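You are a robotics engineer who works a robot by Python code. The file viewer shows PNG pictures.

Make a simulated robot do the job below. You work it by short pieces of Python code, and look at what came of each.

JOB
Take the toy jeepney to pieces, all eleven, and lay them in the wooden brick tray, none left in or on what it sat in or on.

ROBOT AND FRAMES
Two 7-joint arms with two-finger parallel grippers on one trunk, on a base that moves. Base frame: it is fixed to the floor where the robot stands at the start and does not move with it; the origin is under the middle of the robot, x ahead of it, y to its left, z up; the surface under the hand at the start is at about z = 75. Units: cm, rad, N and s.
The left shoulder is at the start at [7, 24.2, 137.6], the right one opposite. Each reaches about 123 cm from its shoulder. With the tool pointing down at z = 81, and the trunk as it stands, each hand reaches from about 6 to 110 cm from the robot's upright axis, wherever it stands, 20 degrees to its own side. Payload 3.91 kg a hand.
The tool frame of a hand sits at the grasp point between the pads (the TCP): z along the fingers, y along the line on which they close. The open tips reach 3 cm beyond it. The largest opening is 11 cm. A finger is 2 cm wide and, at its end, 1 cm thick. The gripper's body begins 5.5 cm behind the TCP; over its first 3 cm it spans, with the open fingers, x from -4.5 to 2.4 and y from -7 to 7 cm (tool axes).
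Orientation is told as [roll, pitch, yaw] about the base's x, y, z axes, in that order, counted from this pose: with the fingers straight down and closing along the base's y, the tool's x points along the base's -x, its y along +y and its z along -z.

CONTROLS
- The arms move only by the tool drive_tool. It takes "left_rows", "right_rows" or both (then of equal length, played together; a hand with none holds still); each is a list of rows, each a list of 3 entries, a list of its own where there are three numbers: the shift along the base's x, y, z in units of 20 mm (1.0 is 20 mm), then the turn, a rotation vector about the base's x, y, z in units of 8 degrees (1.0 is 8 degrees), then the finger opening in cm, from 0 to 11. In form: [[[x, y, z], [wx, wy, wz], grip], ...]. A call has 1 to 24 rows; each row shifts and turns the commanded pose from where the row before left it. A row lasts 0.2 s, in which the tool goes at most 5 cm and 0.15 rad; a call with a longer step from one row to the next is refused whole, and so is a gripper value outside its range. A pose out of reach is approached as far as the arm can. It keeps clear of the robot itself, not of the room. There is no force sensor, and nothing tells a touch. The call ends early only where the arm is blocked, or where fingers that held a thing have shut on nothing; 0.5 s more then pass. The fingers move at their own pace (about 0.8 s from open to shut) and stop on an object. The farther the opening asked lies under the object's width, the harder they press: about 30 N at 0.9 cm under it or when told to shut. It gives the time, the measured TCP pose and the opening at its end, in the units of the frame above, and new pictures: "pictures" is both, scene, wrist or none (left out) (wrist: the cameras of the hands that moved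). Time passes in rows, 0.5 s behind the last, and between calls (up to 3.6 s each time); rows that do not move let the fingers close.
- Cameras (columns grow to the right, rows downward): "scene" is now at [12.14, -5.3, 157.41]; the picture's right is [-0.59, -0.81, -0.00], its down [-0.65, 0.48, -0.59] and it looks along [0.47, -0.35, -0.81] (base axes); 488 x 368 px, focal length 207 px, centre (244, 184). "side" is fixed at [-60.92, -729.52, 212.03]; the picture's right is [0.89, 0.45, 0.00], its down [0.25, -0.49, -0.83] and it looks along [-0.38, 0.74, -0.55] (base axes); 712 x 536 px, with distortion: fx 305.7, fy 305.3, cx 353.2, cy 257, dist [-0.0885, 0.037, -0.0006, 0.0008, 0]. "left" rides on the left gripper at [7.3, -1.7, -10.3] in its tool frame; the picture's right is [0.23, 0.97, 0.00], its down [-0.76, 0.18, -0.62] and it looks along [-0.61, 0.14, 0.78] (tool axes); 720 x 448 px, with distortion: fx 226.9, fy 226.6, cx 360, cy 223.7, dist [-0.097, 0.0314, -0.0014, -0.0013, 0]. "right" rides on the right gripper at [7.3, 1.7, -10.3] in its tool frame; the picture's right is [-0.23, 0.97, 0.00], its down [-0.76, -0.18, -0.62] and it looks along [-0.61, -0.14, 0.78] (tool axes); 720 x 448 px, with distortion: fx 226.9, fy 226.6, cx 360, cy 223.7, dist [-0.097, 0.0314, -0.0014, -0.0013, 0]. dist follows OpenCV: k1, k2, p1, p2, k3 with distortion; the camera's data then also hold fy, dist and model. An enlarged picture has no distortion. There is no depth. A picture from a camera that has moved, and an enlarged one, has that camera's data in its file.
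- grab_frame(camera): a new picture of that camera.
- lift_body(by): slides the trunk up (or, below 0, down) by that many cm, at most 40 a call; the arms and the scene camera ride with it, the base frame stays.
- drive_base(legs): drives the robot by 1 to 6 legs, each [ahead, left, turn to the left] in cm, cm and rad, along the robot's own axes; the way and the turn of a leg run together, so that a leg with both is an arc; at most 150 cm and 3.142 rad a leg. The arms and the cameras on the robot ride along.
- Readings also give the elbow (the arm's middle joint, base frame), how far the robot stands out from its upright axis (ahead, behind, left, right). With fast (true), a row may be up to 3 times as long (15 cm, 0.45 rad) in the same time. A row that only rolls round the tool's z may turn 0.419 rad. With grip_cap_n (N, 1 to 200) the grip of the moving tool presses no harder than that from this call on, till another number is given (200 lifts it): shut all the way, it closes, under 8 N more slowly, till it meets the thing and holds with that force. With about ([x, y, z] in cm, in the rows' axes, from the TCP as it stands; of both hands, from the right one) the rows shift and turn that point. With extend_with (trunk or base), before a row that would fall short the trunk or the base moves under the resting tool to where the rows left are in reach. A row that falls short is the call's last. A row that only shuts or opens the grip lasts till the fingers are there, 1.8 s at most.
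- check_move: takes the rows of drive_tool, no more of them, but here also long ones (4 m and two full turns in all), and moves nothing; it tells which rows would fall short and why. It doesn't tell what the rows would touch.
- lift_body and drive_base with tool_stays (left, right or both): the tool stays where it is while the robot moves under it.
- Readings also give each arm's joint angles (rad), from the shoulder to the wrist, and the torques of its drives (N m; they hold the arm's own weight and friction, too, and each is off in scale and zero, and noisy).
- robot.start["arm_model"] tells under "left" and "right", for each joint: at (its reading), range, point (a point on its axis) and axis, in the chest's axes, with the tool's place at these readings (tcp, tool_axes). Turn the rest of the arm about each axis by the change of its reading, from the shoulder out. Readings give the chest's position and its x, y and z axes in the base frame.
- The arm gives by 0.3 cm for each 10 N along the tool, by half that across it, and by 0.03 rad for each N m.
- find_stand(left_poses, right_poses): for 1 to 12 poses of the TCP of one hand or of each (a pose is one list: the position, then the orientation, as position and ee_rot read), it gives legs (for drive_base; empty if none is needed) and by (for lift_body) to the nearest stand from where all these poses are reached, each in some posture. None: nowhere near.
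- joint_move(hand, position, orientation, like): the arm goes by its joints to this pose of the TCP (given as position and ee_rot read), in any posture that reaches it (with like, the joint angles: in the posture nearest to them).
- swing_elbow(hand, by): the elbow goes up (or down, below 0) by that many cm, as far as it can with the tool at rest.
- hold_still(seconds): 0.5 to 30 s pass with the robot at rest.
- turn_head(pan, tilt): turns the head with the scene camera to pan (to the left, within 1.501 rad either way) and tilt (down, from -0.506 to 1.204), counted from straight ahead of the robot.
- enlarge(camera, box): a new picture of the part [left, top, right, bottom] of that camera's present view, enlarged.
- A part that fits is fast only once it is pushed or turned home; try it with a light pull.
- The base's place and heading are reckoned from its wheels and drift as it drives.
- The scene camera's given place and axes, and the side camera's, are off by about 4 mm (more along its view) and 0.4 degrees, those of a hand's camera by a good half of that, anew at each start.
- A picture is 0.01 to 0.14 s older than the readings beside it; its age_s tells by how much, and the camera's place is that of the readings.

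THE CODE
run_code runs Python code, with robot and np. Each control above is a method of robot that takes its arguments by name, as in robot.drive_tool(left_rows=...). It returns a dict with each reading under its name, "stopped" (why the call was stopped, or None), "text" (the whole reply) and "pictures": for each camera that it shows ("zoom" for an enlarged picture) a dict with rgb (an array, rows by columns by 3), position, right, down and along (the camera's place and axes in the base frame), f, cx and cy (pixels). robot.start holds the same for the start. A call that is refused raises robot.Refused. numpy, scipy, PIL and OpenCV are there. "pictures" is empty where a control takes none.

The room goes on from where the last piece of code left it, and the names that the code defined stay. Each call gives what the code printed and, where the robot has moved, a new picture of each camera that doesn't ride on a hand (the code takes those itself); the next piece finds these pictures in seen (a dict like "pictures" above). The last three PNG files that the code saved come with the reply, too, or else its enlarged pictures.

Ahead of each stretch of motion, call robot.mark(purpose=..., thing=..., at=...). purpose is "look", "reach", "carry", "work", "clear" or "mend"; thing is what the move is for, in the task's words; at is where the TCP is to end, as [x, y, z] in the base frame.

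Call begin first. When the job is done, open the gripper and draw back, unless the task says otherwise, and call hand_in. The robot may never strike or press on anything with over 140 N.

Request:
begin()

```text
The code runs in /workdir/runs/start0.
time: 0.0
left_position: [87.13, -17.1, 111.46]
left_ee_rot: [0.002, -0.001, 0.0]
left_opening: 10.98
left_joint angles: [1.014, -0.098, -0.745, 1.232, 0.641, -2.026, 0.843]
left_joint torques: [50.6, -6.81, 8.9, 8.2, 0.07, 0.45, 0.37]
left_elbow: [53.79, 16.65, 111.41]
right_position: [45.47, -67.43, 107.13]
right_ee_rot: [0.0, 0.001, 0.0]
right_opening: 10.98
right_joint angles: [-0.513, 1.023, 0.668, 2.114, 1.189, -1.869, 0.171]
right_joint torques: [9.89, 40.48, 13.23, 9.22, 0.08, 0.24, 0.26]
right_elbow: [-3.16, -71.48, 113.22]
trunk travel left (down, up): [-82.1, 11.9]
robot x, y, heading: [-0.01, -0.07, 0.002]
stands out: [93.8, 27.0, 30.9, 80.8]
chest position: [1.1, -0.78, 137.49]
chest axes: [[1.0, 0.0, -0.0073], [0.0, 1.0, 0.0057], [0.0073, -0.0057, 1.0]]
head pan, tilt: [-0.634, 0.934]
at 0 s; pictures: scene, side
```

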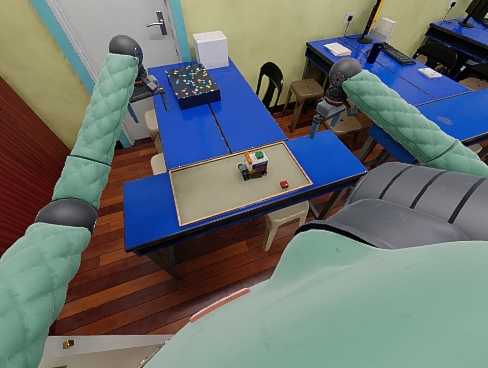

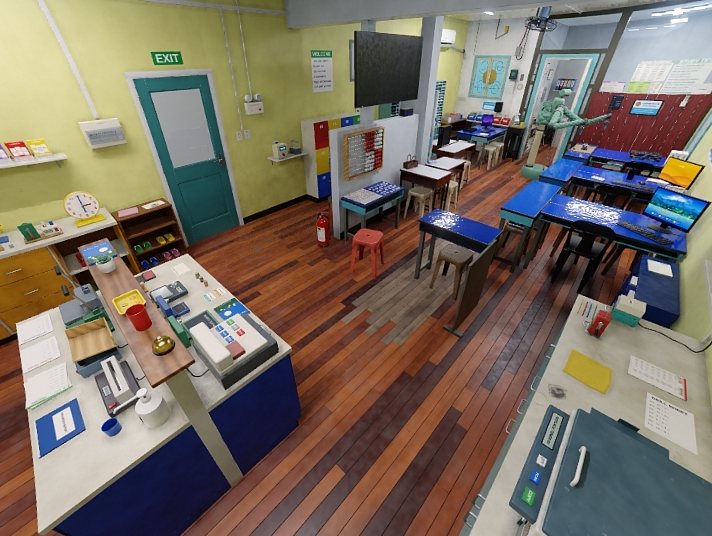

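```python
print(robot.start.keys())
print(robot.start['text'])
from PIL import Image
r=robot.enlarge(camera='scene', box=[225,135,305,195])
z=r['pictures']['zoom']; print({k:(v if k!='rgb' else v.shape) for k,v in z.items()})
Image.fromarray(z['rgb']).save('z0.png')
r=robot.enlarge(camera='scene', box=[150,120,330,240])
Image.fromarray(r['pictures']['zoom']['rgb']).save('z1.png')
```

```text
dict_keys(['stopped', 'text', 'time', 'left_position', 'left_ee_rot', 'left_opening', 'left_joint angles', 'left_joint torques', 'left_elbow', 'right_position', 'right_ee_rot', 'right_opening', 'right_joint angles', 'right_joint torques', 'right_elbow', 'trunk travel left (down, up)', 'robot x, y, heading', 'stands out', 'chest position', 'chest axes', 'head pan, tilt', 'pictures', 'arm_model'])
time: 0.0
left_position: [87.13, -17.1, 111.46]
left_ee_rot: [0.002, -0.001, 0.0]
left_opening: 10.98
left_joint angles: [1.014, -0.098, -0.745, 1.232, 0.641, -2.026, 0.843]
left_joint torques: [50.6, -6.81, 8.9, 8.2, 0.07, 0.45, 0.37]
left_elbow: [53.79, 16.65, 111.41]
right_position: [45.47, -67.43, 107.13]
right_ee_rot: [0.0, 0.001, 0.0]
right_opening: 10.98
right_joint angles: [-0.513, 1.023, 0.668, 2.114, 1.189, -1.869, 0.171]
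right_joint torques: [9.89, 40.48, 13.23, 9.22, 0.08, 0.24, 0.26]
right_elbow: [-3.16, -71.48, 113.22]
trunk travel left (down, up): [-82.1, 11.9]
robot x, y, heading: [-0.01, -0.07, 0.002]
stands out: [93.8, 27.0, 30.9, 80.8]
chest position: [1.1, -0.78, 137.49]
chest axes: [[1.0, 0.0, -0.0073], [0.0, 1.0, 0.0057], [0.0073, -0.0057, 1.0]]
head pan, tilt: [-0.634, 0.934]
{'position': array([ 12.14,  -5.3 , 157.41]), 'right': array([-5.926e-01, -8.055e-01, -2.000e-04]), 'down': array([-0.6522,  0.48  , -0.5867]), 'along': array([ 0.4727, -0.3476, -0.8098]), 'f': 1260.7, 'cx': 115.9, 'cy': 299.9, 'age_s': 0.03, 'rgb': (368, 488, 3)}
at 0 s; pictures: z0.png, z1.png
```

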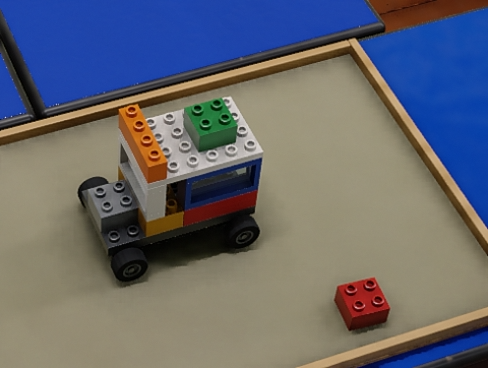

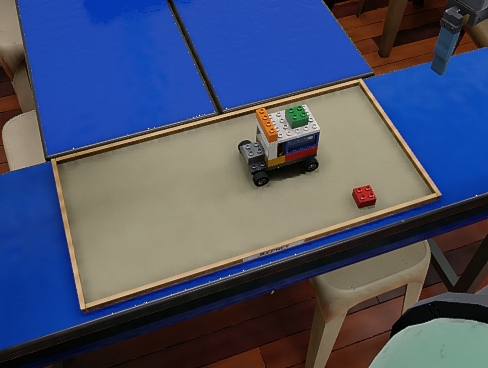

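```python
import cv2
def sv(name,rgb,s=1):
    im=Image.fromarray(rgb)
    if s!=1: im=im.resize((int(im.width*s),int(im.height*s)),Image.LANCZOS)
    im.save(name)
r=robot.enlarge(camera='scene', box=[232,145,276,185]); Z0=r['pictures']['zoom']
print({k:(v if k!='rgb' else v.shape) for k,v in Z0.items()})
sv('z0.png',Z0['rgb'],2.5)
L0=robot.grab_frame(camera='left')['pictures']['left']; R0=robot.grab_frame(camera='right')['pictures']['right']
print({k:(v if k!='rgb' else v.shape) for k,v in R0.items()})
sv('l.png',L0['rgb'],1.5); sv('r.png',R0['rgb'],1.5)
print(robot.start['arm_model'])
```

```text
{'position': array([ 12.14,  -5.3 , 157.41]), 'right': array([-5.926e-01, -8.055e-01, -2.000e-04]), 'down': array([-0.6522,  0.48  , -0.5867]), 'along': array([ 0.4727, -0.3476, -0.8098]), 'f': 1901.4, 'cx': 152.0, 'cy': 358.8, 'age_s': 0.03, 'rgb': (368, 488, 3)}
{'position': array([ 38.18, -65.75, 117.44]), 'right': array([0.2259, 0.9742, 0.    ]), 'down': array([ 0.7629, -0.1768,  0.6219]), 'along': array([ 0.6058, -0.1404, -0.7831]), 'f': 226.9, 'cx': 360.0, 'cy': 223.7, 'fy': 226.6, 'dist': array([-0.097 ,  0.0314, -0.0014, -0.0013,  0.    ]), 'model': 'radial', 'age_s': 0.038, 'rgb': (448, 720, 3)}
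{'left': {'at': [1.01351, -0.09809, -0.74456, 1.2315, 0.64123, -2.02598, 0.84247], 'range': [[-1.15192, 2.96706], [-0.40143, 2.56563], [-2.56563, 2.56563], [0.03491, 2.51327], [-2.86234, 2.86234], [-2.00713, 2.00713], [-3.00197, 3.00197]], 'point': [[5.99, 16.37, 0.03], [5.99, 25.03, -0.02], [19.76, 23.39, -8.45], [53.09, 17.09, -25.65], [65.11, 6.92, -21.03], [85.19, -15.68, -5.6], [85.26, -15.74, -11.1]], 'axis': [[0.0, -1.0, 0.0057], [0.5227, 0.0048, 0.8525], [-0.8484, 0.1008, 0.5196], [-0.4155, -0.7349, -0.5359], [-0.5915, 0.6659, -0.4546], [-0.7463, -0.6656, -0.0039], [-0.014, 0.0099, 0.9999]], 'slides': [False, False, False, False, False, False, False], 'tcp': [85.45, -15.87, -24.6], 'tool_axes': [[-0.9999, 0.0, -0.014], [0.0001, 1.0, -0.0099], [0.014, -0.0099, -0.9999]]}, 'right': {'at': [-0.51243, 1.02259, 0.66811, 2.1129, 1.18857, -1.86977, 0.17104], 'range': [[-1.15192, 2.96706], [-0.40143, 2.56563], [-2.56563, 2.56563], [0.03491, 2.51327], [-2.86234, 2.86234], [-2.00713, 2.00713], [-3.00197, 3.00197]], 'point': [[5.99, -14.81, 0.2], [5.99, -23.47, 0.25], [1.9, -37.36, -7.07], [-4.15, -70.96, -23.84], [11.83, -71.66, -20.23], [43.67, -66.04, -9.87], [43.74, -66.1, -15.37]], 'axis': [[0.0, -1.0, 0.0057], [-0.8751, 0.0028, 0.484], [-0.2523, -0.856, -0.4512], [-0.2179, -0.4041, 0.8884], [0.9378, 0.1654, 0.3053], [0.1695, -0.9854, 0.0133], [0.0135, -0.0111, -0.9998]], 'slides': [False, False, False, False, False, False, False], 'tcp': [43.92, -66.25, -28.86], 'tool_axes': [[-0.9999, 0.0005, -0.0135], [0.0007, 0.9999, -0.0111], [0.0135, -0.0111, -0.9998]]}}
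at 0 s; pictures: z0.png, l.png, r.png
```

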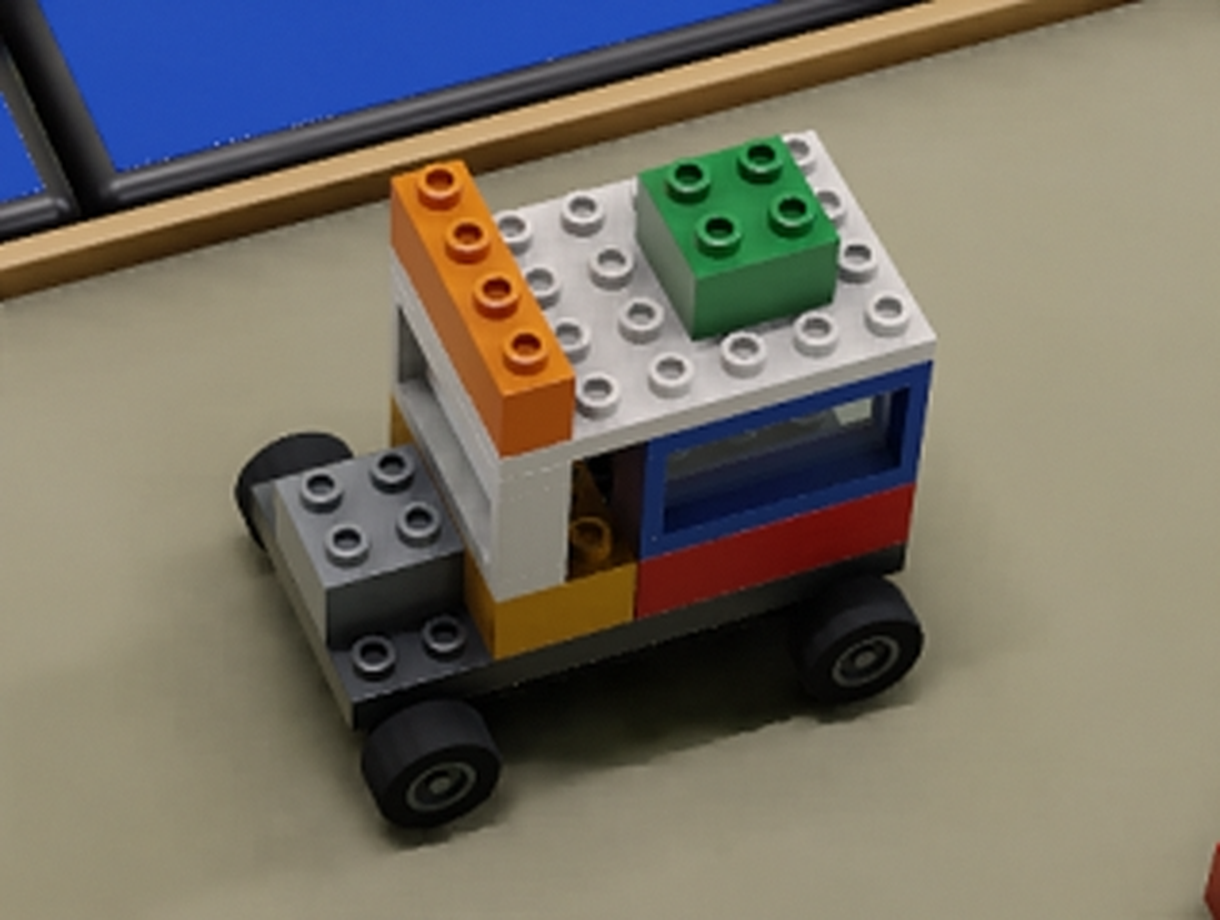

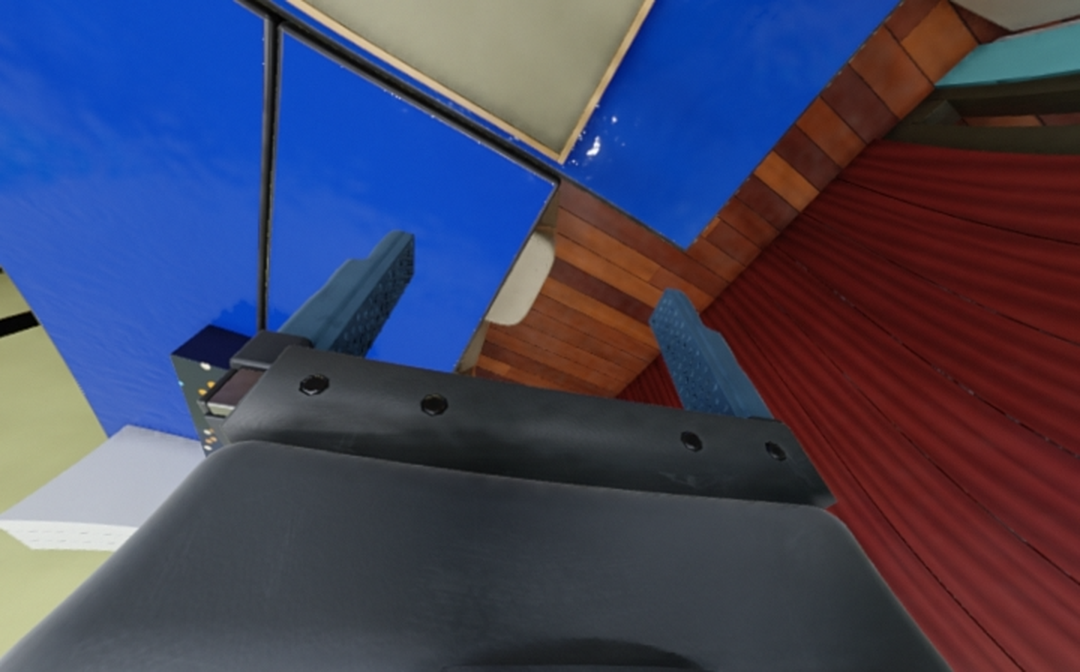

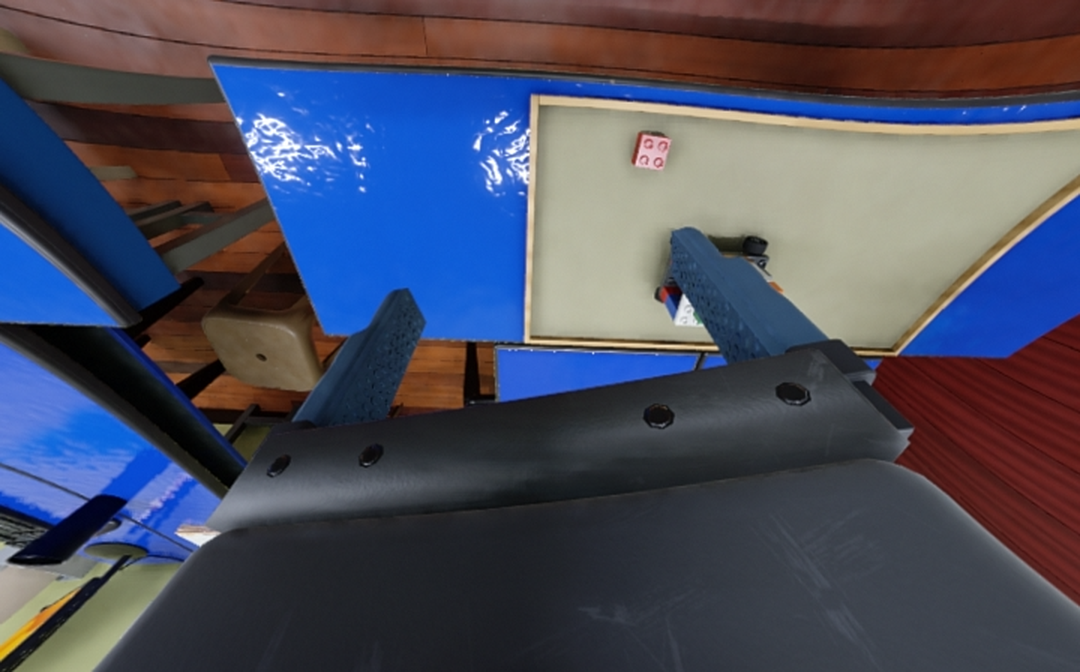

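```python
from scipy.spatial.transform import Rotation as Rot
from scipy.optimize import least_squares
np.set_printoptions(precision=3,suppress=True,linewidth=150)
def ray(c,u,v):
    fy=c.get('fy',c['f'])
    if 'dist' in c and c['dist'] is not None:
        K=np.array([[c['f'],0,c['cx']],[0,fy,c['cy']],[0,0,1.]])
        p=cv2.undistortPointsIter(np.array([[[u,v]]],float),K,np.array(c['dist'],float),None,None,(3,100,1e-9))[0,0]
        x,y=p
    else:
        x=(u-c['cx'])/c['f']; y=(v-c['cy'])/fy
    d=np.array(c['along'])+x*np.array(c['right'])+y*np.array(c['down'])
    return np.array(c['position'],float),d/np.linalg.norm(d)
def onz(c,u,v,z):
    o,d=ray(c,u,v); return o+d*(z-o[2])/d[2]
def proj(c,P):
    P=np.atleast_2d(np.array(P,float))-np.array(c['position'])
    zc=P@np.array(c['along']); x=P@np.array(c['right'])/zc; y=P@np.array(c['down'])/zc
    if 'dist' in c and c['dist'] is not None:
        k1,k2,p1,p2,k3=c['dist']; r2=x*x+y*y; f=1+k1*r2+k2*r2**2+k3*r2**3
        x,y=x*f+2*p1*x*y+p2*(r2+2*x*x), y*f+p1*(r2+2*y*y)+2*p2*x*y
    return np.stack([c['cx']+c['f']*x,c['cy']+c.get('fy',c['f'])*y],1)
def tri(obs):
    A=np.zeros((3,3));b=np.zeros(3)
    for c,u,v in obs:
        o,d=ray(c,u,v); M=np.eye(3)-np.outer(d,d); A+=M;b+=M@o
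    p=np.linalg.solve(A,b)
    return p,[np.linalg.norm(np.cross(p-ray(c,u,v)[0],ray(c,u,v)[1])) for c,u,v in obs]
Z1=robot.enlarge(camera='scene', box=[150,120,330,240])['pictures']['zoom']
for n,uv in dict(farL=(51,158),farR=(361,79),nearR=(441,197),nearL=(81,311)).items():
    print(n,onz(Z1,*uv,77))
print(tri([(Z1,441,197),(R0,531/1.5,95/1.5)]))
print(tri([(Z1,361,79),(R0,524/1.5,343/1.5)]))
print(tri([(Z1,51,158),(L0,563/1.5,165/1.5)]))
ZR=robot.enlarge(camera='right', box=[400,70,540,230])['pictures']['zoom']
sv('zr.png',ZR['rgb'],2)
print({k:(v if k!='rgb' else v.shape) for k,v in ZR.items()})
ZS=robot.enlarge(camera='side', box=[520,80,680,200])['pictures']['zoom']
sv('zs.png',ZS['rgb'],1.5)
Z2=robot.enlarge(camera='scene', box=[232,195,282,225])['pictures']['zoom']
sv('z2.png',Z2['rgb'],1.5)
```

```text
farL [ 88.368 -14.281  77.   ]
farR [ 69.964 -75.305  77.   ]
nearR [ 39.189 -66.031  77.   ]
nearL [57.141 -5.144 77.   ]
(array([ 39.499, -66.93 ,  75.851]), [np.float64(0.08229693593294003), np.float64(0.08229693593294826)])
(array([ 70.497, -75.813,  76.539]), [np.float64(0.16440740401580742), np.float64(0.1644074040157941)])
(array([ 87.74 , -14.109,  77.707]), [np.float64(0.10038783249377331), np.float64(0.10038783249376221)])
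{'position': array([ 38.18, -65.75, 117.44]), 'right': array([0.226, 0.974, 0.   ]), 'down': array([ 0.763, -0.177,  0.622]), 'along': array([ 0.606, -0.14 , -0.783]), 'f': 591.9, 'cx': 53.8, 'cy': 431.8, 'age_s': 0.038, 'rgb': (450, 720, 3)}
at 0 s; pictures: zr.png, zs.png, z2.png
```

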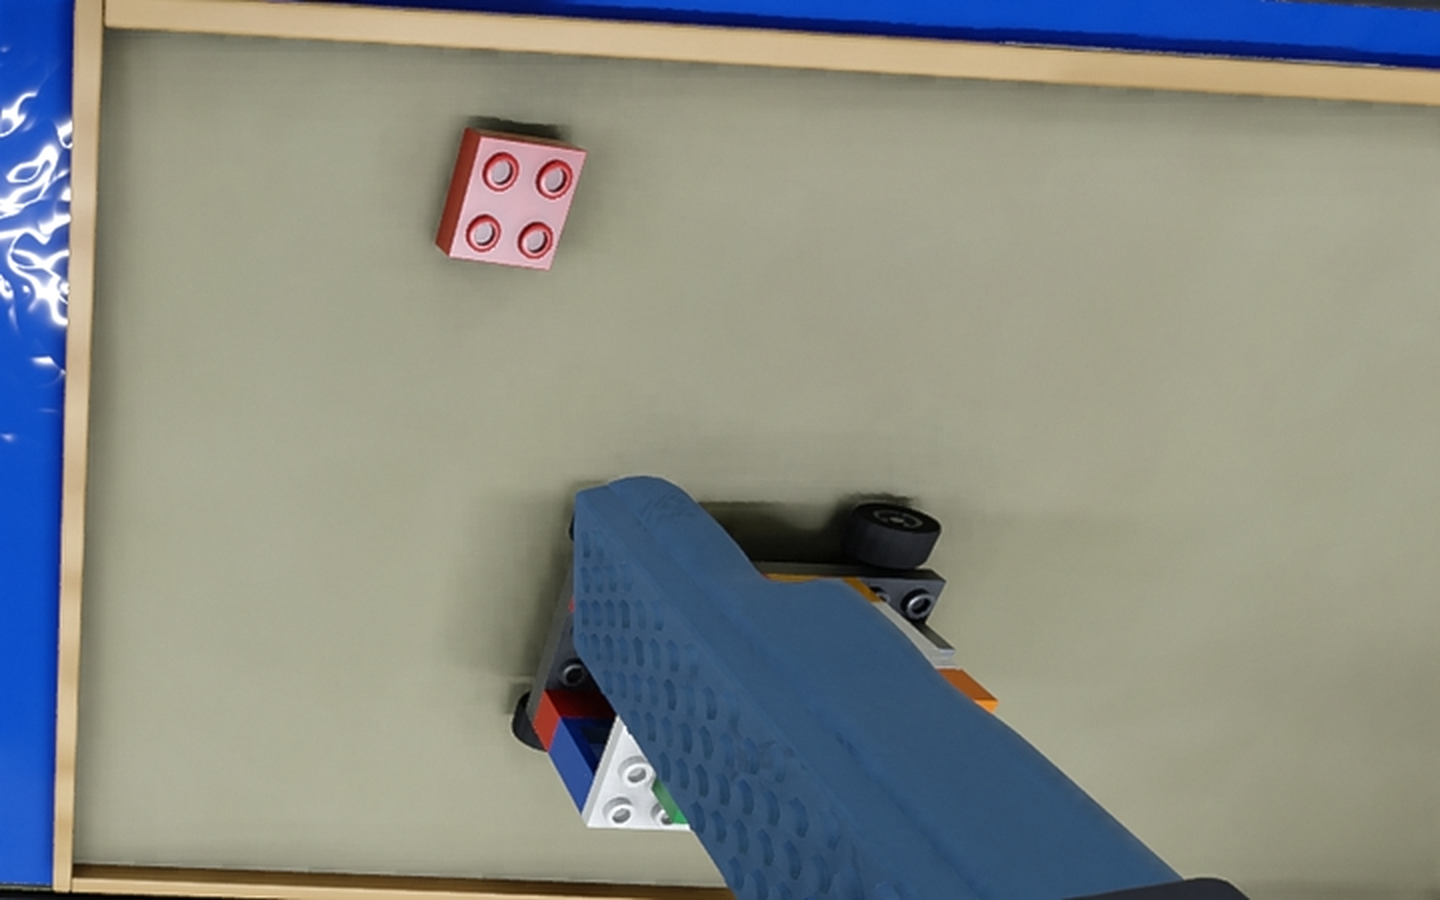

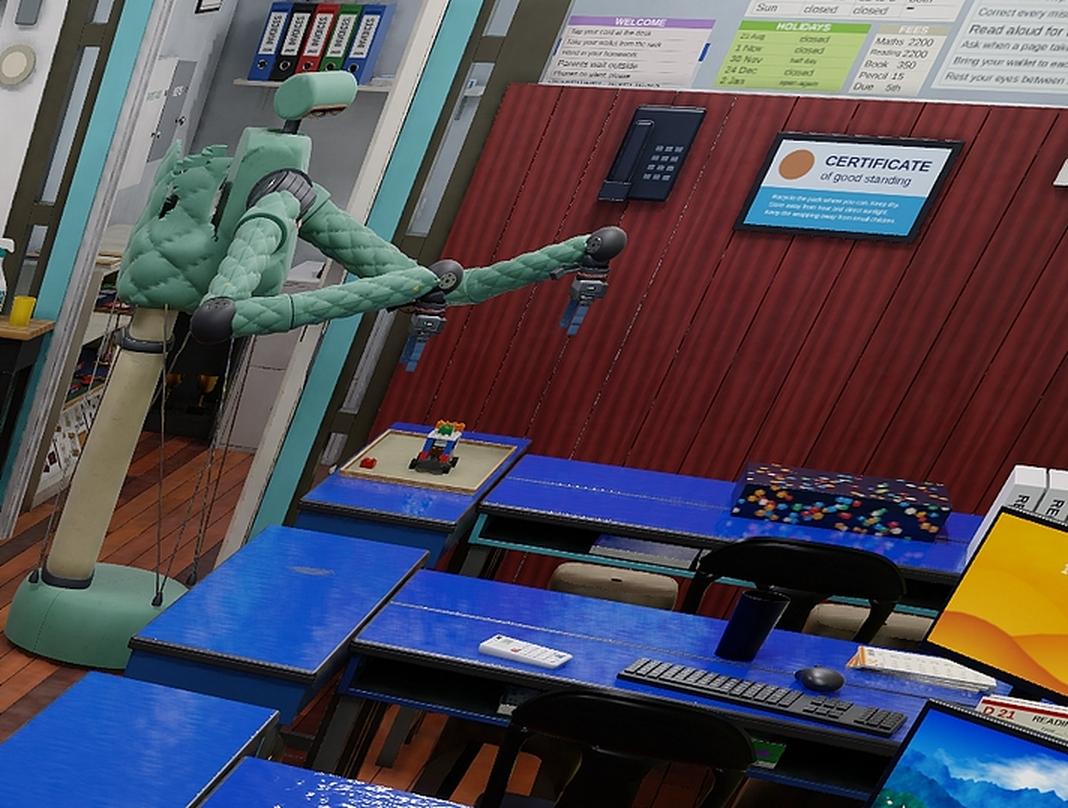

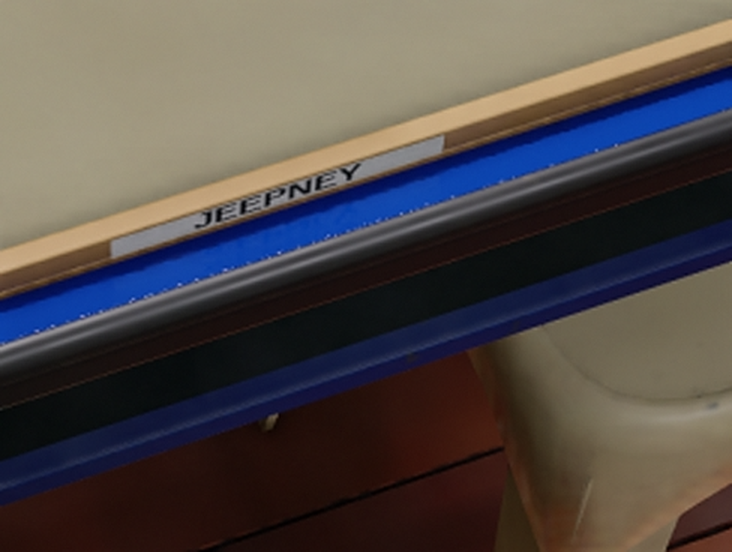

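```python
def px(u,v,s): return ((u+0.5)/s-0.5,(v+0.5)/s-0.5)
# unknown: x,y,z,yaw, pitch, h, roof t, chassis t
def pts(q):
    x,y,z,yaw,p,h,t,ct=q
    H=3*h+t
    A=[((2*p,-2*p,H+h),(392,178)),((p,-2*p,H+h),(462,160)),((p,2*p,H+h),(574,376)),((2*p,2*p,H+h),(503,396)),
       ((2*p,2*p,H),(501,457)),((p,2*p,H),(572,437)),((-4*p,2*p,H),(936,338)),((-4*p,-2*p,H),(813,129)),((-4*p,2*p,3*h),(933,359)),
       ((-4*p,2*p,h),(914,485)),((0,2*p,h),(638,561)),((-4*p,2*p,0),(908,544)),((0,2*p,0),(636,620)),((2*p,2*p,h),(496,602)),((2*p,2*p,0),(495,660)),
       ((4*p,2*p,0),(354,701)),((4*p,2*p,-ct),(356,730)),((-4*p,2*p,-ct),(904,570)),
       ((-p,-p,H+h),(638,174)),((-3*p,-p,H+h),(779,135)),((-3*p,p,H+h),(839,237)),((-p,p,H+h),(695,279)),((-p,p,H),(693,338)),((-3*p,p,H),(833,298)),
       ((4*p,-p,h),(274,482)),((4*p,p,h),(326,587)),((2*p,p,h),(465,549))]
    B=[((-4*p,-2*p,H),(586,826)),((4*p,2*p,0),(946,580)),((-4*p,-2*p,h),(548,750)),((-4*p,-2*p,0),(533,724)),((-4*p,-p,0),(547,690)),((-4*p,-p,h),(562,717)),((2*p,2*p,H+h),(998,702))]
    R=Rot.from_euler('z',yaw).as_matrix()
    return [(Z0,R@np.array(a)+[x,y,z],px(*b,2.5)) for a,b in A]+[(ZR,R@np.array(a)+[x,y,z],px(*b,2)) for a,b in B]
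def res(q): return np.concatenate([proj(c,P)[0]-uv for c,P,uv in pts(q)])
s=least_squares(res,[62,-50,78,1.25,1.6,1.92,.6,1]); print(s.x,np.degrees(s.x[3])); print(s.fun.reshape(-1,2).T)
s2=least_squares(lambda q:res(np.r_[q[:4],1.6,q[4:]])[:54],[62,-50,78,1.25,1.92,.6,1]); print(s2.x,np.degrees(s2.x[3]),np.abs(s2.fun).max())
q=s.x; Rj=Rot.from_euler('z',q[3]).as_matrix()
def onb(c,u,v,b):
    o,d=ray(c,u,v); o=Rj.T@(o-q[:3]); d=Rj.T@d; return o+d*(b-o[1])/d[1]
for b in (4.2,4.5,4.8): print(b,onb(Z0,*px(441,785,2.5),b),onb(Z0,*px(865,660,2.5),b),onb(ZR,*px(898,520,2),b))
Z3=robot.enlarge(camera='scene', box=[264,170,304,200])['pictures']['zoom']
sv('z3.png',Z3['rgb'],2)
ZS=robot.enlarge(camera='side', box=[570,138,600,160])['pictures']['zoom']
sv('zs.png',ZS['rgb'],1.5)
```

```text
[ 63.573 -48.425  79.129   1.292   1.589   1.887   0.76    0.988] 74.01106221074042
[[-0.823  0.249  1.433 -0.167 -0.142  0.98   0.033 -0.298 -0.164  0.752 -0.025 -0.04  -0.775  0.092 -0.204 -0.359 -1.068 -0.074 -0.955 -0.111  0.663
   0.138 -1.038  0.189  0.463  0.146  1.542  1.178 -0.341  0.461  0.679 -0.412 -0.253 -0.675]
 [-0.225 -0.808 -0.515 -0.141  0.821  0.496 -0.699 -0.542  1.004 -1.086  0.6   -1.614 -0.117  0.558  0.14   0.208  0.207 -0.205 -1.014 -0.896  0.488
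  -0.26   1.759  1.788 -0.535  0.857 -0.227 -0.231  1.963  0.756  0.084 -1.312 -1.465  0.462]]
[ 64.035 -48.817  78.416   1.29    1.904   0.776   0.994] 73.89548042282401 1.9003756868714845
4.2 [ 4.744  4.2   -2.361] [-5.116  4.2   -2.382] [ 5.833  4.2   -3.075]
4.5 [ 4.862  4.5   -1.937] [-4.946  4.5   -1.958] [ 5.261  4.5   -2.271]
4.8 [ 4.981  4.8   -1.514] [-4.776  4.8   -1.535] [ 4.688  4.8   -1.467]
at 0 s; pictures: z3.png, zs.png
```

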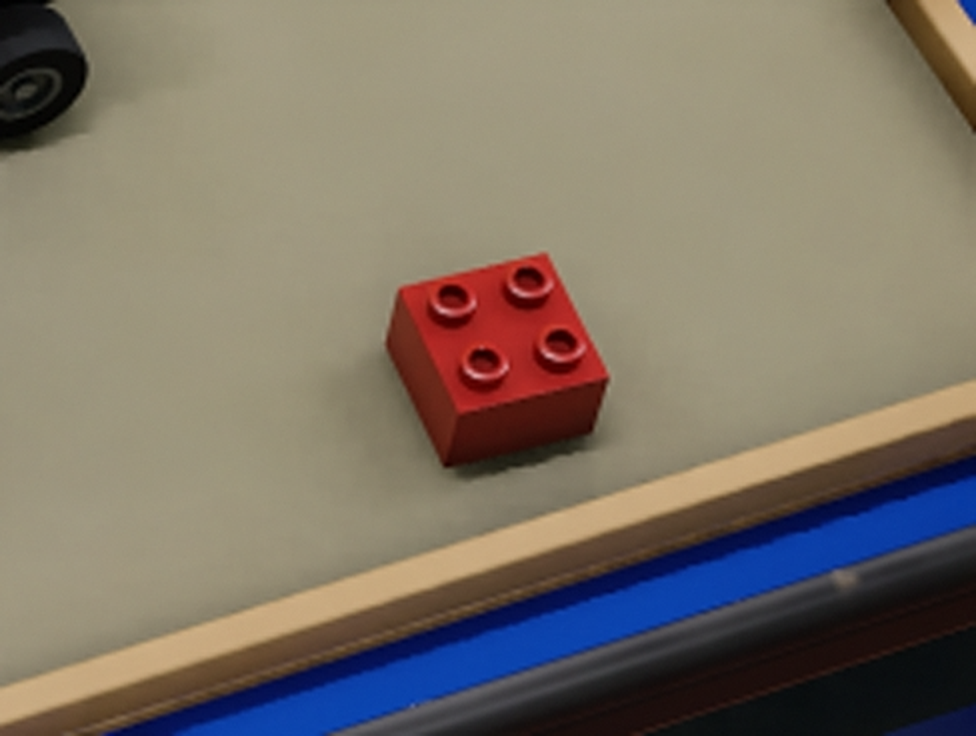

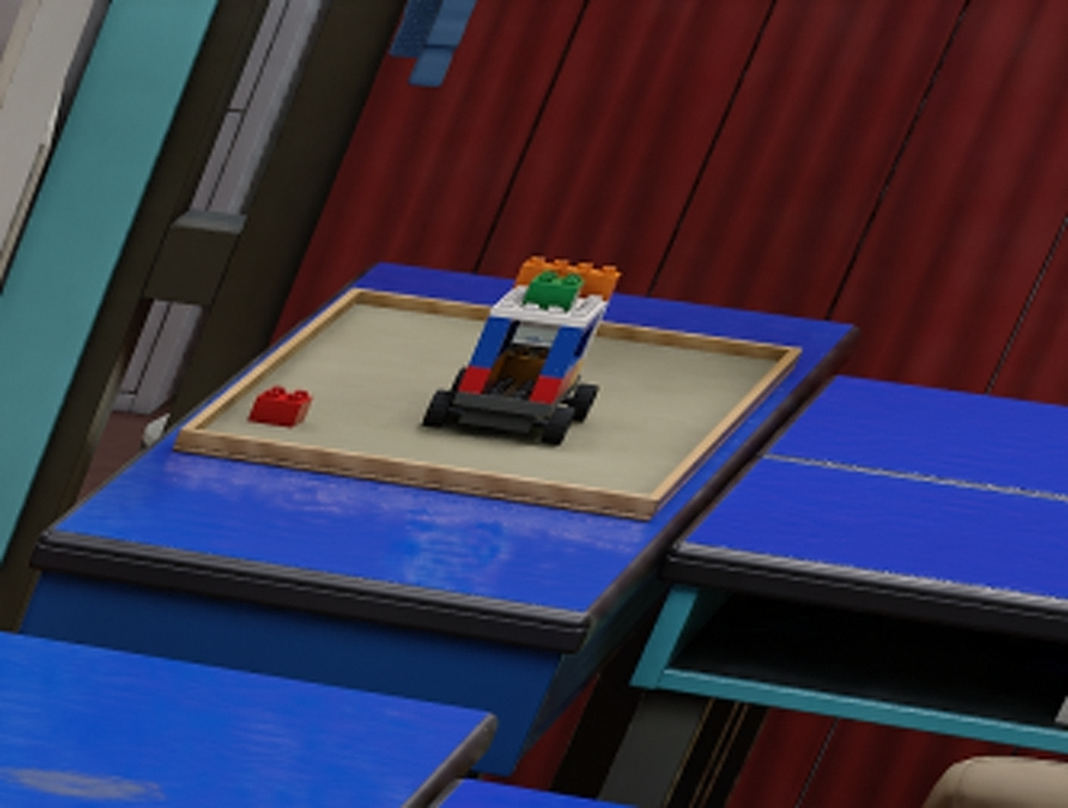

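```python
R0m=np.diag([-1.,1,-1])
def Rtool(e): return Rot.from_euler('xyz',e).as_matrix()@R0m
def eul(R): return Rot.from_matrix(R@R0m).as_euler('xyz')
J=dict(o=np.array([63.7,-48.55,78.8]),yaw=np.radians(74.0))
def JR(): return Rot.from_euler('z',J['yaw']).as_matrix()
def JP(a,b,z): return J['o']+JR()@np.array([a,b,z],float)
def toJ(P): return JR().T@(np.array(P)-J['o'])
def JT(pitch_deg,dyaw=0): return Rtool([0,np.radians(pitch_deg),J['yaw']+np.radians(dyaw)])
print(JR().T@JT(60))
last=robot.start
def meas(h,r=None):
    r=r or last
    return np.array(r[h+'_position'],float),Rtool(r[h+'_ee_rot'])
def onerow(p0,R0_,p1,R1,g):
    return [list((p1-p0)/2),list(np.degrees(Rot.from_matrix(R1@R0_.T).as_rotvec())/8),g]
pl,Rl=meas('left'); pr,Rr=meas('right')
c=robot.check_move(left_rows=[onerow(pl,Rl,JP(11,0,6),JT(60),9),onerow(JP(11,0,6),JT(60),JP(3.7,0,1.25),JT(60),9)],
                   right_rows=[onerow(pr,Rr,JP(-3.2,0,17),JT(0),6),onerow(JP(-3.2,0,17),JT(0),JP(-3.2,0,10),JT(0),6)])
print(c['text'])
for n,uv in dict(farL=(51,158),farR=(361,79),nearR=(441,197),nearL=(81,311)).items(): print(n,toJ(onz(Z1,*uv,76.8)))
print('spare',toJ(onz(Z3,*px(502,332,2),77.6)))
FL=robot.enlarge(camera='left', box=[170,120,540,300])['pictures']['zoom']; sv('fl.png',FL['rgb'],2)
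FR=robot.enlarge(camera='right', box=[180,120,560,300])['pictures']['zoom']; sv('fr.png',FR['rgb'],2)
```

```text
[[-0.5   -0.    -0.866]
 [-0.     1.     0.   ]
 [ 0.866  0.    -0.5  ]]
every row is in reach
farL [ 39.771 -14.455  -2.   ]
farR [-24.12  -13.583  -2.   ]
nearR [-23.686  18.637  -2.   ]
nearL [39.948 18.162 -2.   ]
spare [-10.99   13.721  -1.2  ]
at 0 s; pictures: scene, side, fl.png, fr.png
```

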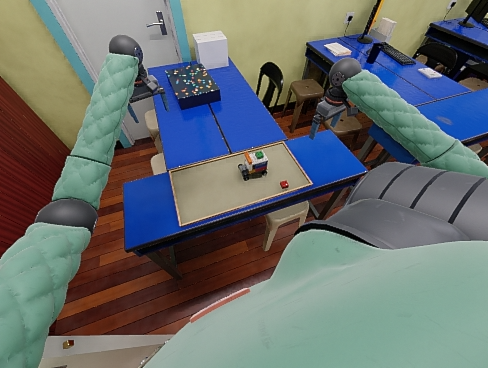

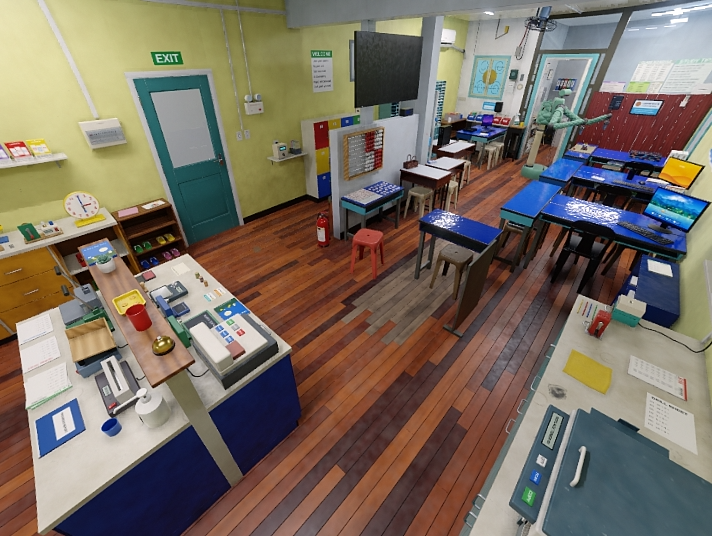

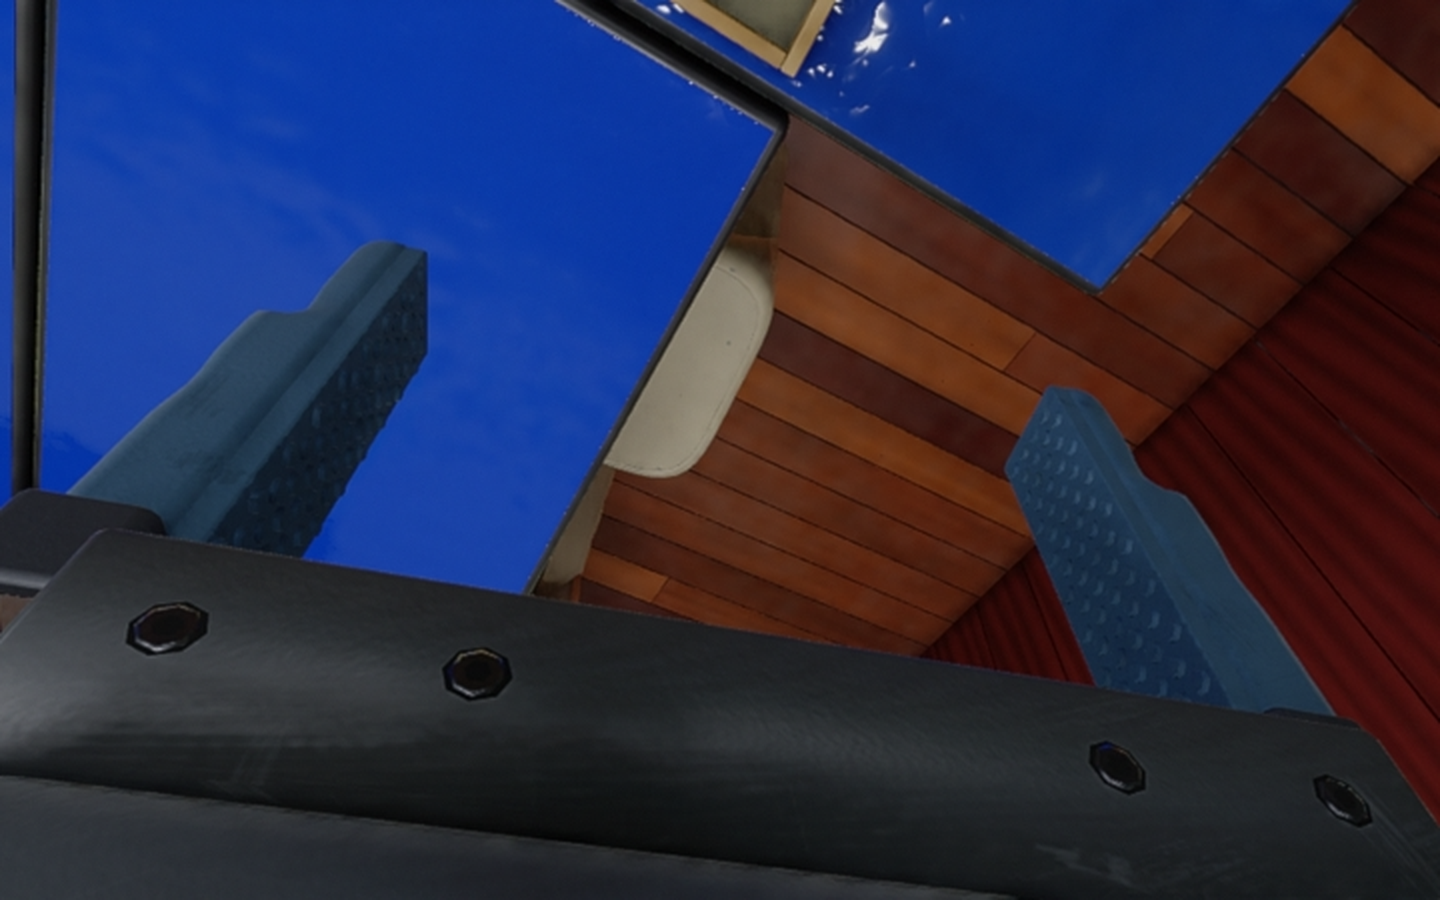

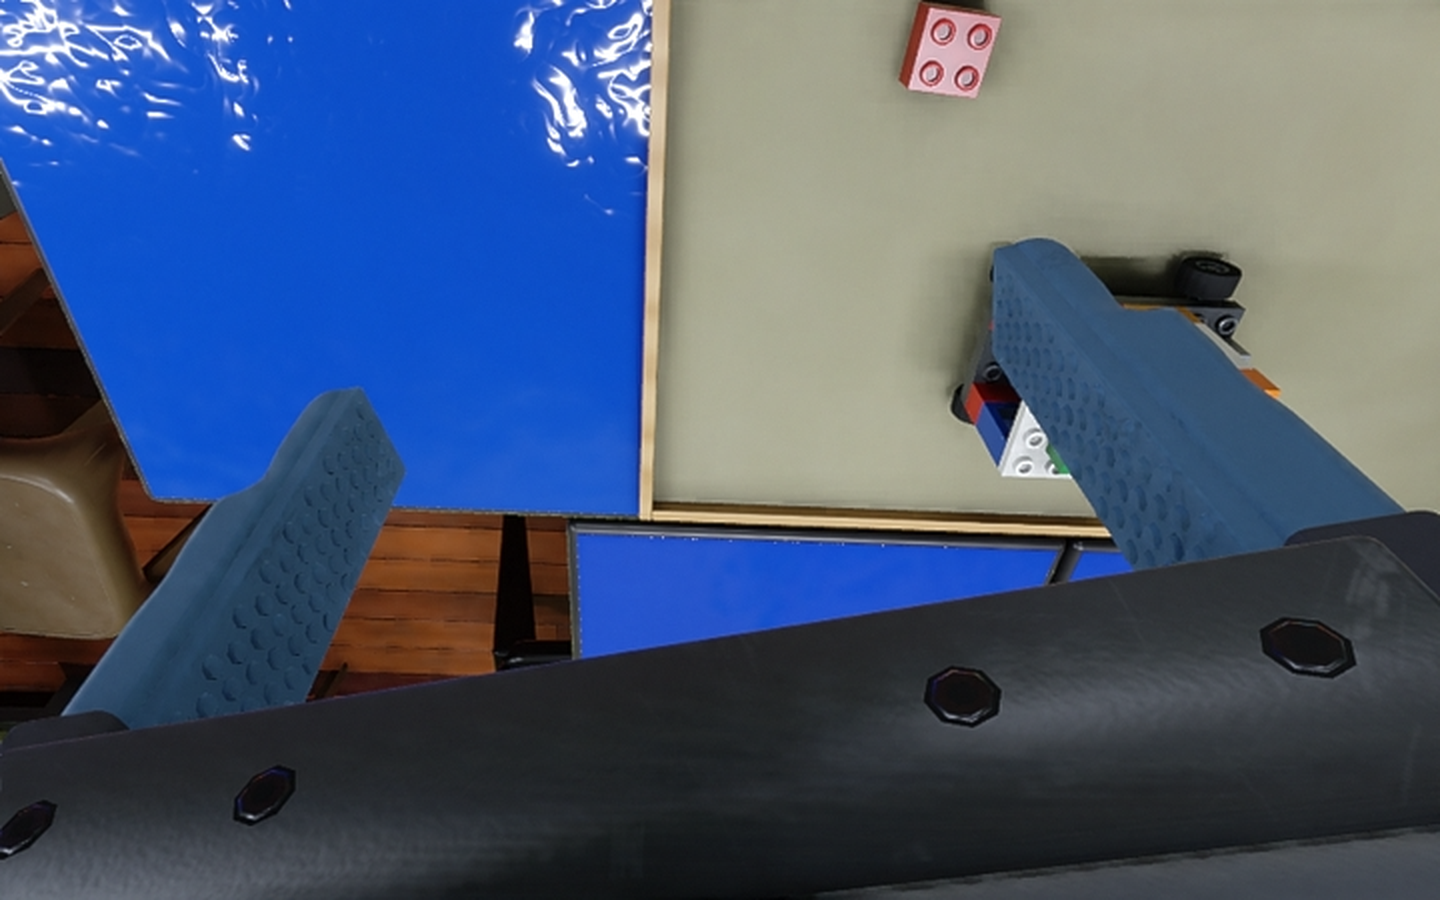

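```python
for h,c,obs in (('left',FL,[(427,252),(427,355),(1046,387),(1004,468)]),('right',FR,[(360,386),(406,469),(995,249),(994,352)])):
    p,R=meas(h)
    T=[(1,-5.49,3),(-1,-5.49,3),(1,5.49,3),(-1,5.49,3)]
    for t,uv in zip(T,obs):
        o,d=ray(c,*px(*uv,2)); o=R.T@(o-p); d=R.T@d
        print(h,t,o+d*(3-o[2])/d[2])
from scipy.spatial.transform import Slerp
CMD={h:[*meas(h),11.0] for h in ('left','right')}
def dense(h,wps,rad=2.0):
    # wps: list of (pos,R,grip); polyline with rounded corners
    P=[CMD[h][0]]+[np.array(w[0],float) for w in wps]; Rs=[CMD[h][1]]+[w[1] for w in wps]; G=[CMD[h][2]]+[w[2] for w in wps]
    L=[max(np.linalg.norm(P[i+1]-P[i]),30*np.linalg.norm(Rot.from_matrix(Rs[i+1]@Rs[i].T).as_rotvec()),1e-3) for i in range(len(wps))]
    S=np.r_[0,np.cumsum(L)]; sl=Slerp(S,Rot.from_matrix(np.array(Rs))); P=np.array(P)
    def at(s):
        w=min(rad,s,S[-1]-s); ss=np.clip(np.linspace(s-w,s+w,21),0,S[-1])
        return np.array([np.interp(ss,S,P[:,k]).mean() for k in range(3)]),sl(np.clip(s,0,S[-1])).as_matrix(),float(np.interp(s,S,G))
    return S[-1],at
def ease(n,k=2):
    v=np.array([min(i+1,n-i,k+1) for i in range(n)],float); return np.cumsum(v)/v.sum()
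def plan(step=3.8,rad=2.0,n=None,grip_now=False,**hw):
    D={h:dense(h,w,rad) for h,w in hw.items()}; Lm=max(d[0] for d in D.values())
    if n is None:
        n=1
        while np.diff(np.r_[0,ease(n)]).max()*Lm>step: n+=1
    out={}
    for h,(L,at) in D.items():
        out[h]=[at(L*u) for u in ease(n)]
        if grip_now: out[h]=[(p,R,hw[h][-1][2]) for p,R,g in out[h]]
    return out
def torows(h,seq):
    p,R,_=CMD[h]; rows=[]
    for p1,R1,g in seq:
        r=onerow(p,R,p1,R1,float(g)); rows.append([[float(x) for x in r[0]],[float(x) for x in r[1]],r[2]]); p,R=p1,R1
    return rows
def report(r):
    print('t',r['time'],'stopped',r['stopped'])
    for h in ('left','right'):
        p,R=meas(h,r)
        print(' ',h,'tip J',toJ(p+3*R[:,2]),'err',JR().T@(p-CMD[h][0]),'rot err',np.degrees(JR().T@Rot.from_matrix(R@CMD[h][1].T).as_rotvec()),'open',r[h+'_opening'])
def play(seqs,**kw):
    global last
    a={h+'_rows':torows(h,s) for h,s in seqs.items()}
    r=robot.drive_tool(**a,**kw); last=r
    for h,s in seqs.items(): CMD[h]=[np.array(s[-1][0]),s[-1][1],s[-1][2]]
    report(r)
    if r['stopped']: print(r['text'])
    return r
def go(step=3.8,rad=2.0,n=None,grip_now=False,kw={},**hw): return play(plan(step,rad,n,grip_now,**hw),**kw)
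def lst(p): return [round(float(x),2) for x in p]
sq=plan(step=4.3,left=[(JP(12,0,6.5),JT(60),9.0)],right=[(JP(-3.2,0,16),JT(0),5.5)])
print(len(sq['left']))
print(robot.check_move(left_rows=torows('left',sq['left']),right_rows=torows('right',sq['right']))['text'])
```

```text
left (1, -5.49, 3) [ 1.072 -5.43   3.   ]
left (-1, -5.49, 3) [-0.865 -5.431  3.   ]
left (1, 5.49, 3) [1.039 5.599 3.   ]
left (-1, 5.49, 3) [-0.835  5.623  3.   ]
right (1, -5.49, 3) [ 1.081 -5.941  3.   ]
right (-1, -5.49, 3) [-0.925 -5.931  3.   ]
right (1, 5.49, 3) [1.095 5.772 3.   ]
right (-1, 5.49, 3) [-0.901  5.782  3.   ]
14
every row is in reach
at 0 s; pictures: scene, side
```

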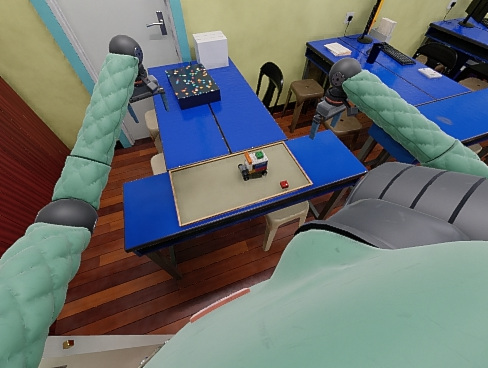

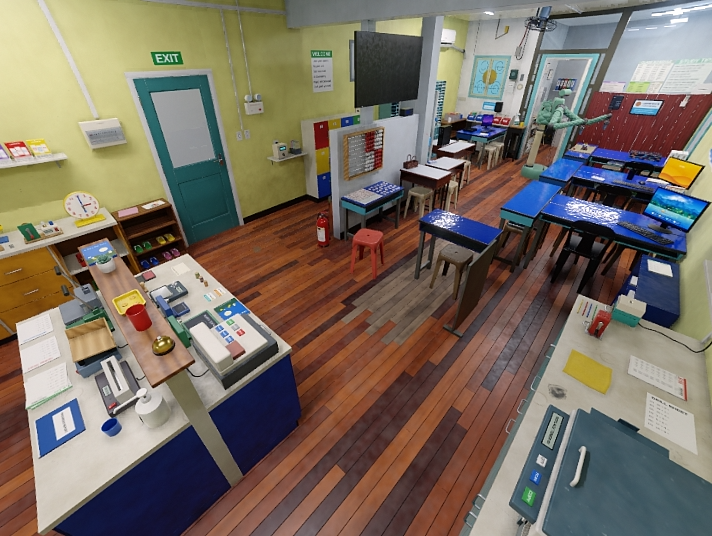

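```python
OFF={}
for h,c,obs in (('left',FL,[(427,252),(427,355),(1046,387),(1004,468)]),('right',FR,[(360,386),(406,469),(995,249),(994,352)])):
    p,R=meas(h,robot.start)
    def f(x):
        w=x[3]; T=np.array([(w,-5.49,3),(-w,-5.49,3),(w,5.49,3),(-w,5.49,3)])
        c2=dict(c); c2['position']=c['position']+R@x[:3]
        return (proj(c2,T@R.T+p)-np.array([px(*uv,2) for uv in obs])).ravel()
    s=least_squares(f,[0,0,0,1]); OFF[h]=s.x[:3]; print(h,s.x,s.fun)
def fix(h,c,r=None):
    c2=dict(c); c2['position']=c['position']+meas(h,r)[1]@OFF[h]; return c2
robot.mark(purpose='reach',thing='toy jeepney (left hand to hold it, right hand to its green roof brick)',at=lst(JP(3.7,0,1.25)))
r=play(sq,pictures='wrist')
A_L=fix('left',robot.enlarge(camera='left', box=[200,60,520,260])['pictures']['zoom']); sv('l.png',A_L['rgb'],2)
A_R=fix('right',robot.enlarge(camera='right', box=[240,70,500,232])['pictures']['zoom']); sv('r.png',A_R['rgb'],2)
print(r['text'])
```

```text
left [-0.142 -0.082  0.07   0.947] [-0.027  0.47  -0.001 -0.401  0.474 -0.331 -0.476  0.235]
right [-0.538 -0.031  0.83   0.938] [ 0.092 -0.232 -0.203 -0.261  0.182  0.147 -0.105  0.3  ]
t 4.4 stopped None
  left tip J [9.107 0.096 5.067] err [-0.297  0.11   0.07 ] rot err [ 0.201 -0.067  0.424] open 8.88
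  right tip J [-3.204  0.203 13.18 ] err [-0.001  0.206  0.18 ] rot err [-0.057  0.057  0.083] open 5.38
time: 4.4
left_position: [66.82, -37.27, 85.37]
left_ee_rot: [0.007, 1.046, 1.305]
left_opening: 8.88
left_joint angles: [0.473, -0.171, -0.724, 1.255, 1.141, -1.244, 1.95]
left_joint torques: [34.78, -18.23, 1.68, 11.5, 1.08, 1.05, -0.02]
left_elbow: [33.73, 12.58, 91.94]
right_position: [62.62, -51.57, 94.98]
right_ee_rot: [-0.001, 0.001, 1.293]
right_opening: 5.38
right_joint angles: [0.246, 1.114, -0.4, 1.939, 1.105, -1.616, -0.787]
right_joint torques: [32.27, 38.57, 13.45, 10.36, 0.05, 0.27, 0.27]
right_elbow: [16.55, -72.07, 114.03]
left joints allow a turn about the tool's z of: [4.887, 0.0]
right joints allow a turn about the tool's z of: [4.014, -2.269]
trunk travel left (down, up): [-82.1, 11.9]
robot x, y, heading: [-0.01, -0.07, 0.002]
stands out: [78.2, 27.0, 31.3, 82.5]
chest position: [1.07, -0.77, 137.49]
chest axes: [[1.0, 0.0001, -0.0071], [0.0, 1.0, 0.0056], [0.0071, -0.0056, 1.0]]
head pan, tilt: [-0.634, 0.934]
at 4 s; pictures: scene, side, l.png, r.png
```

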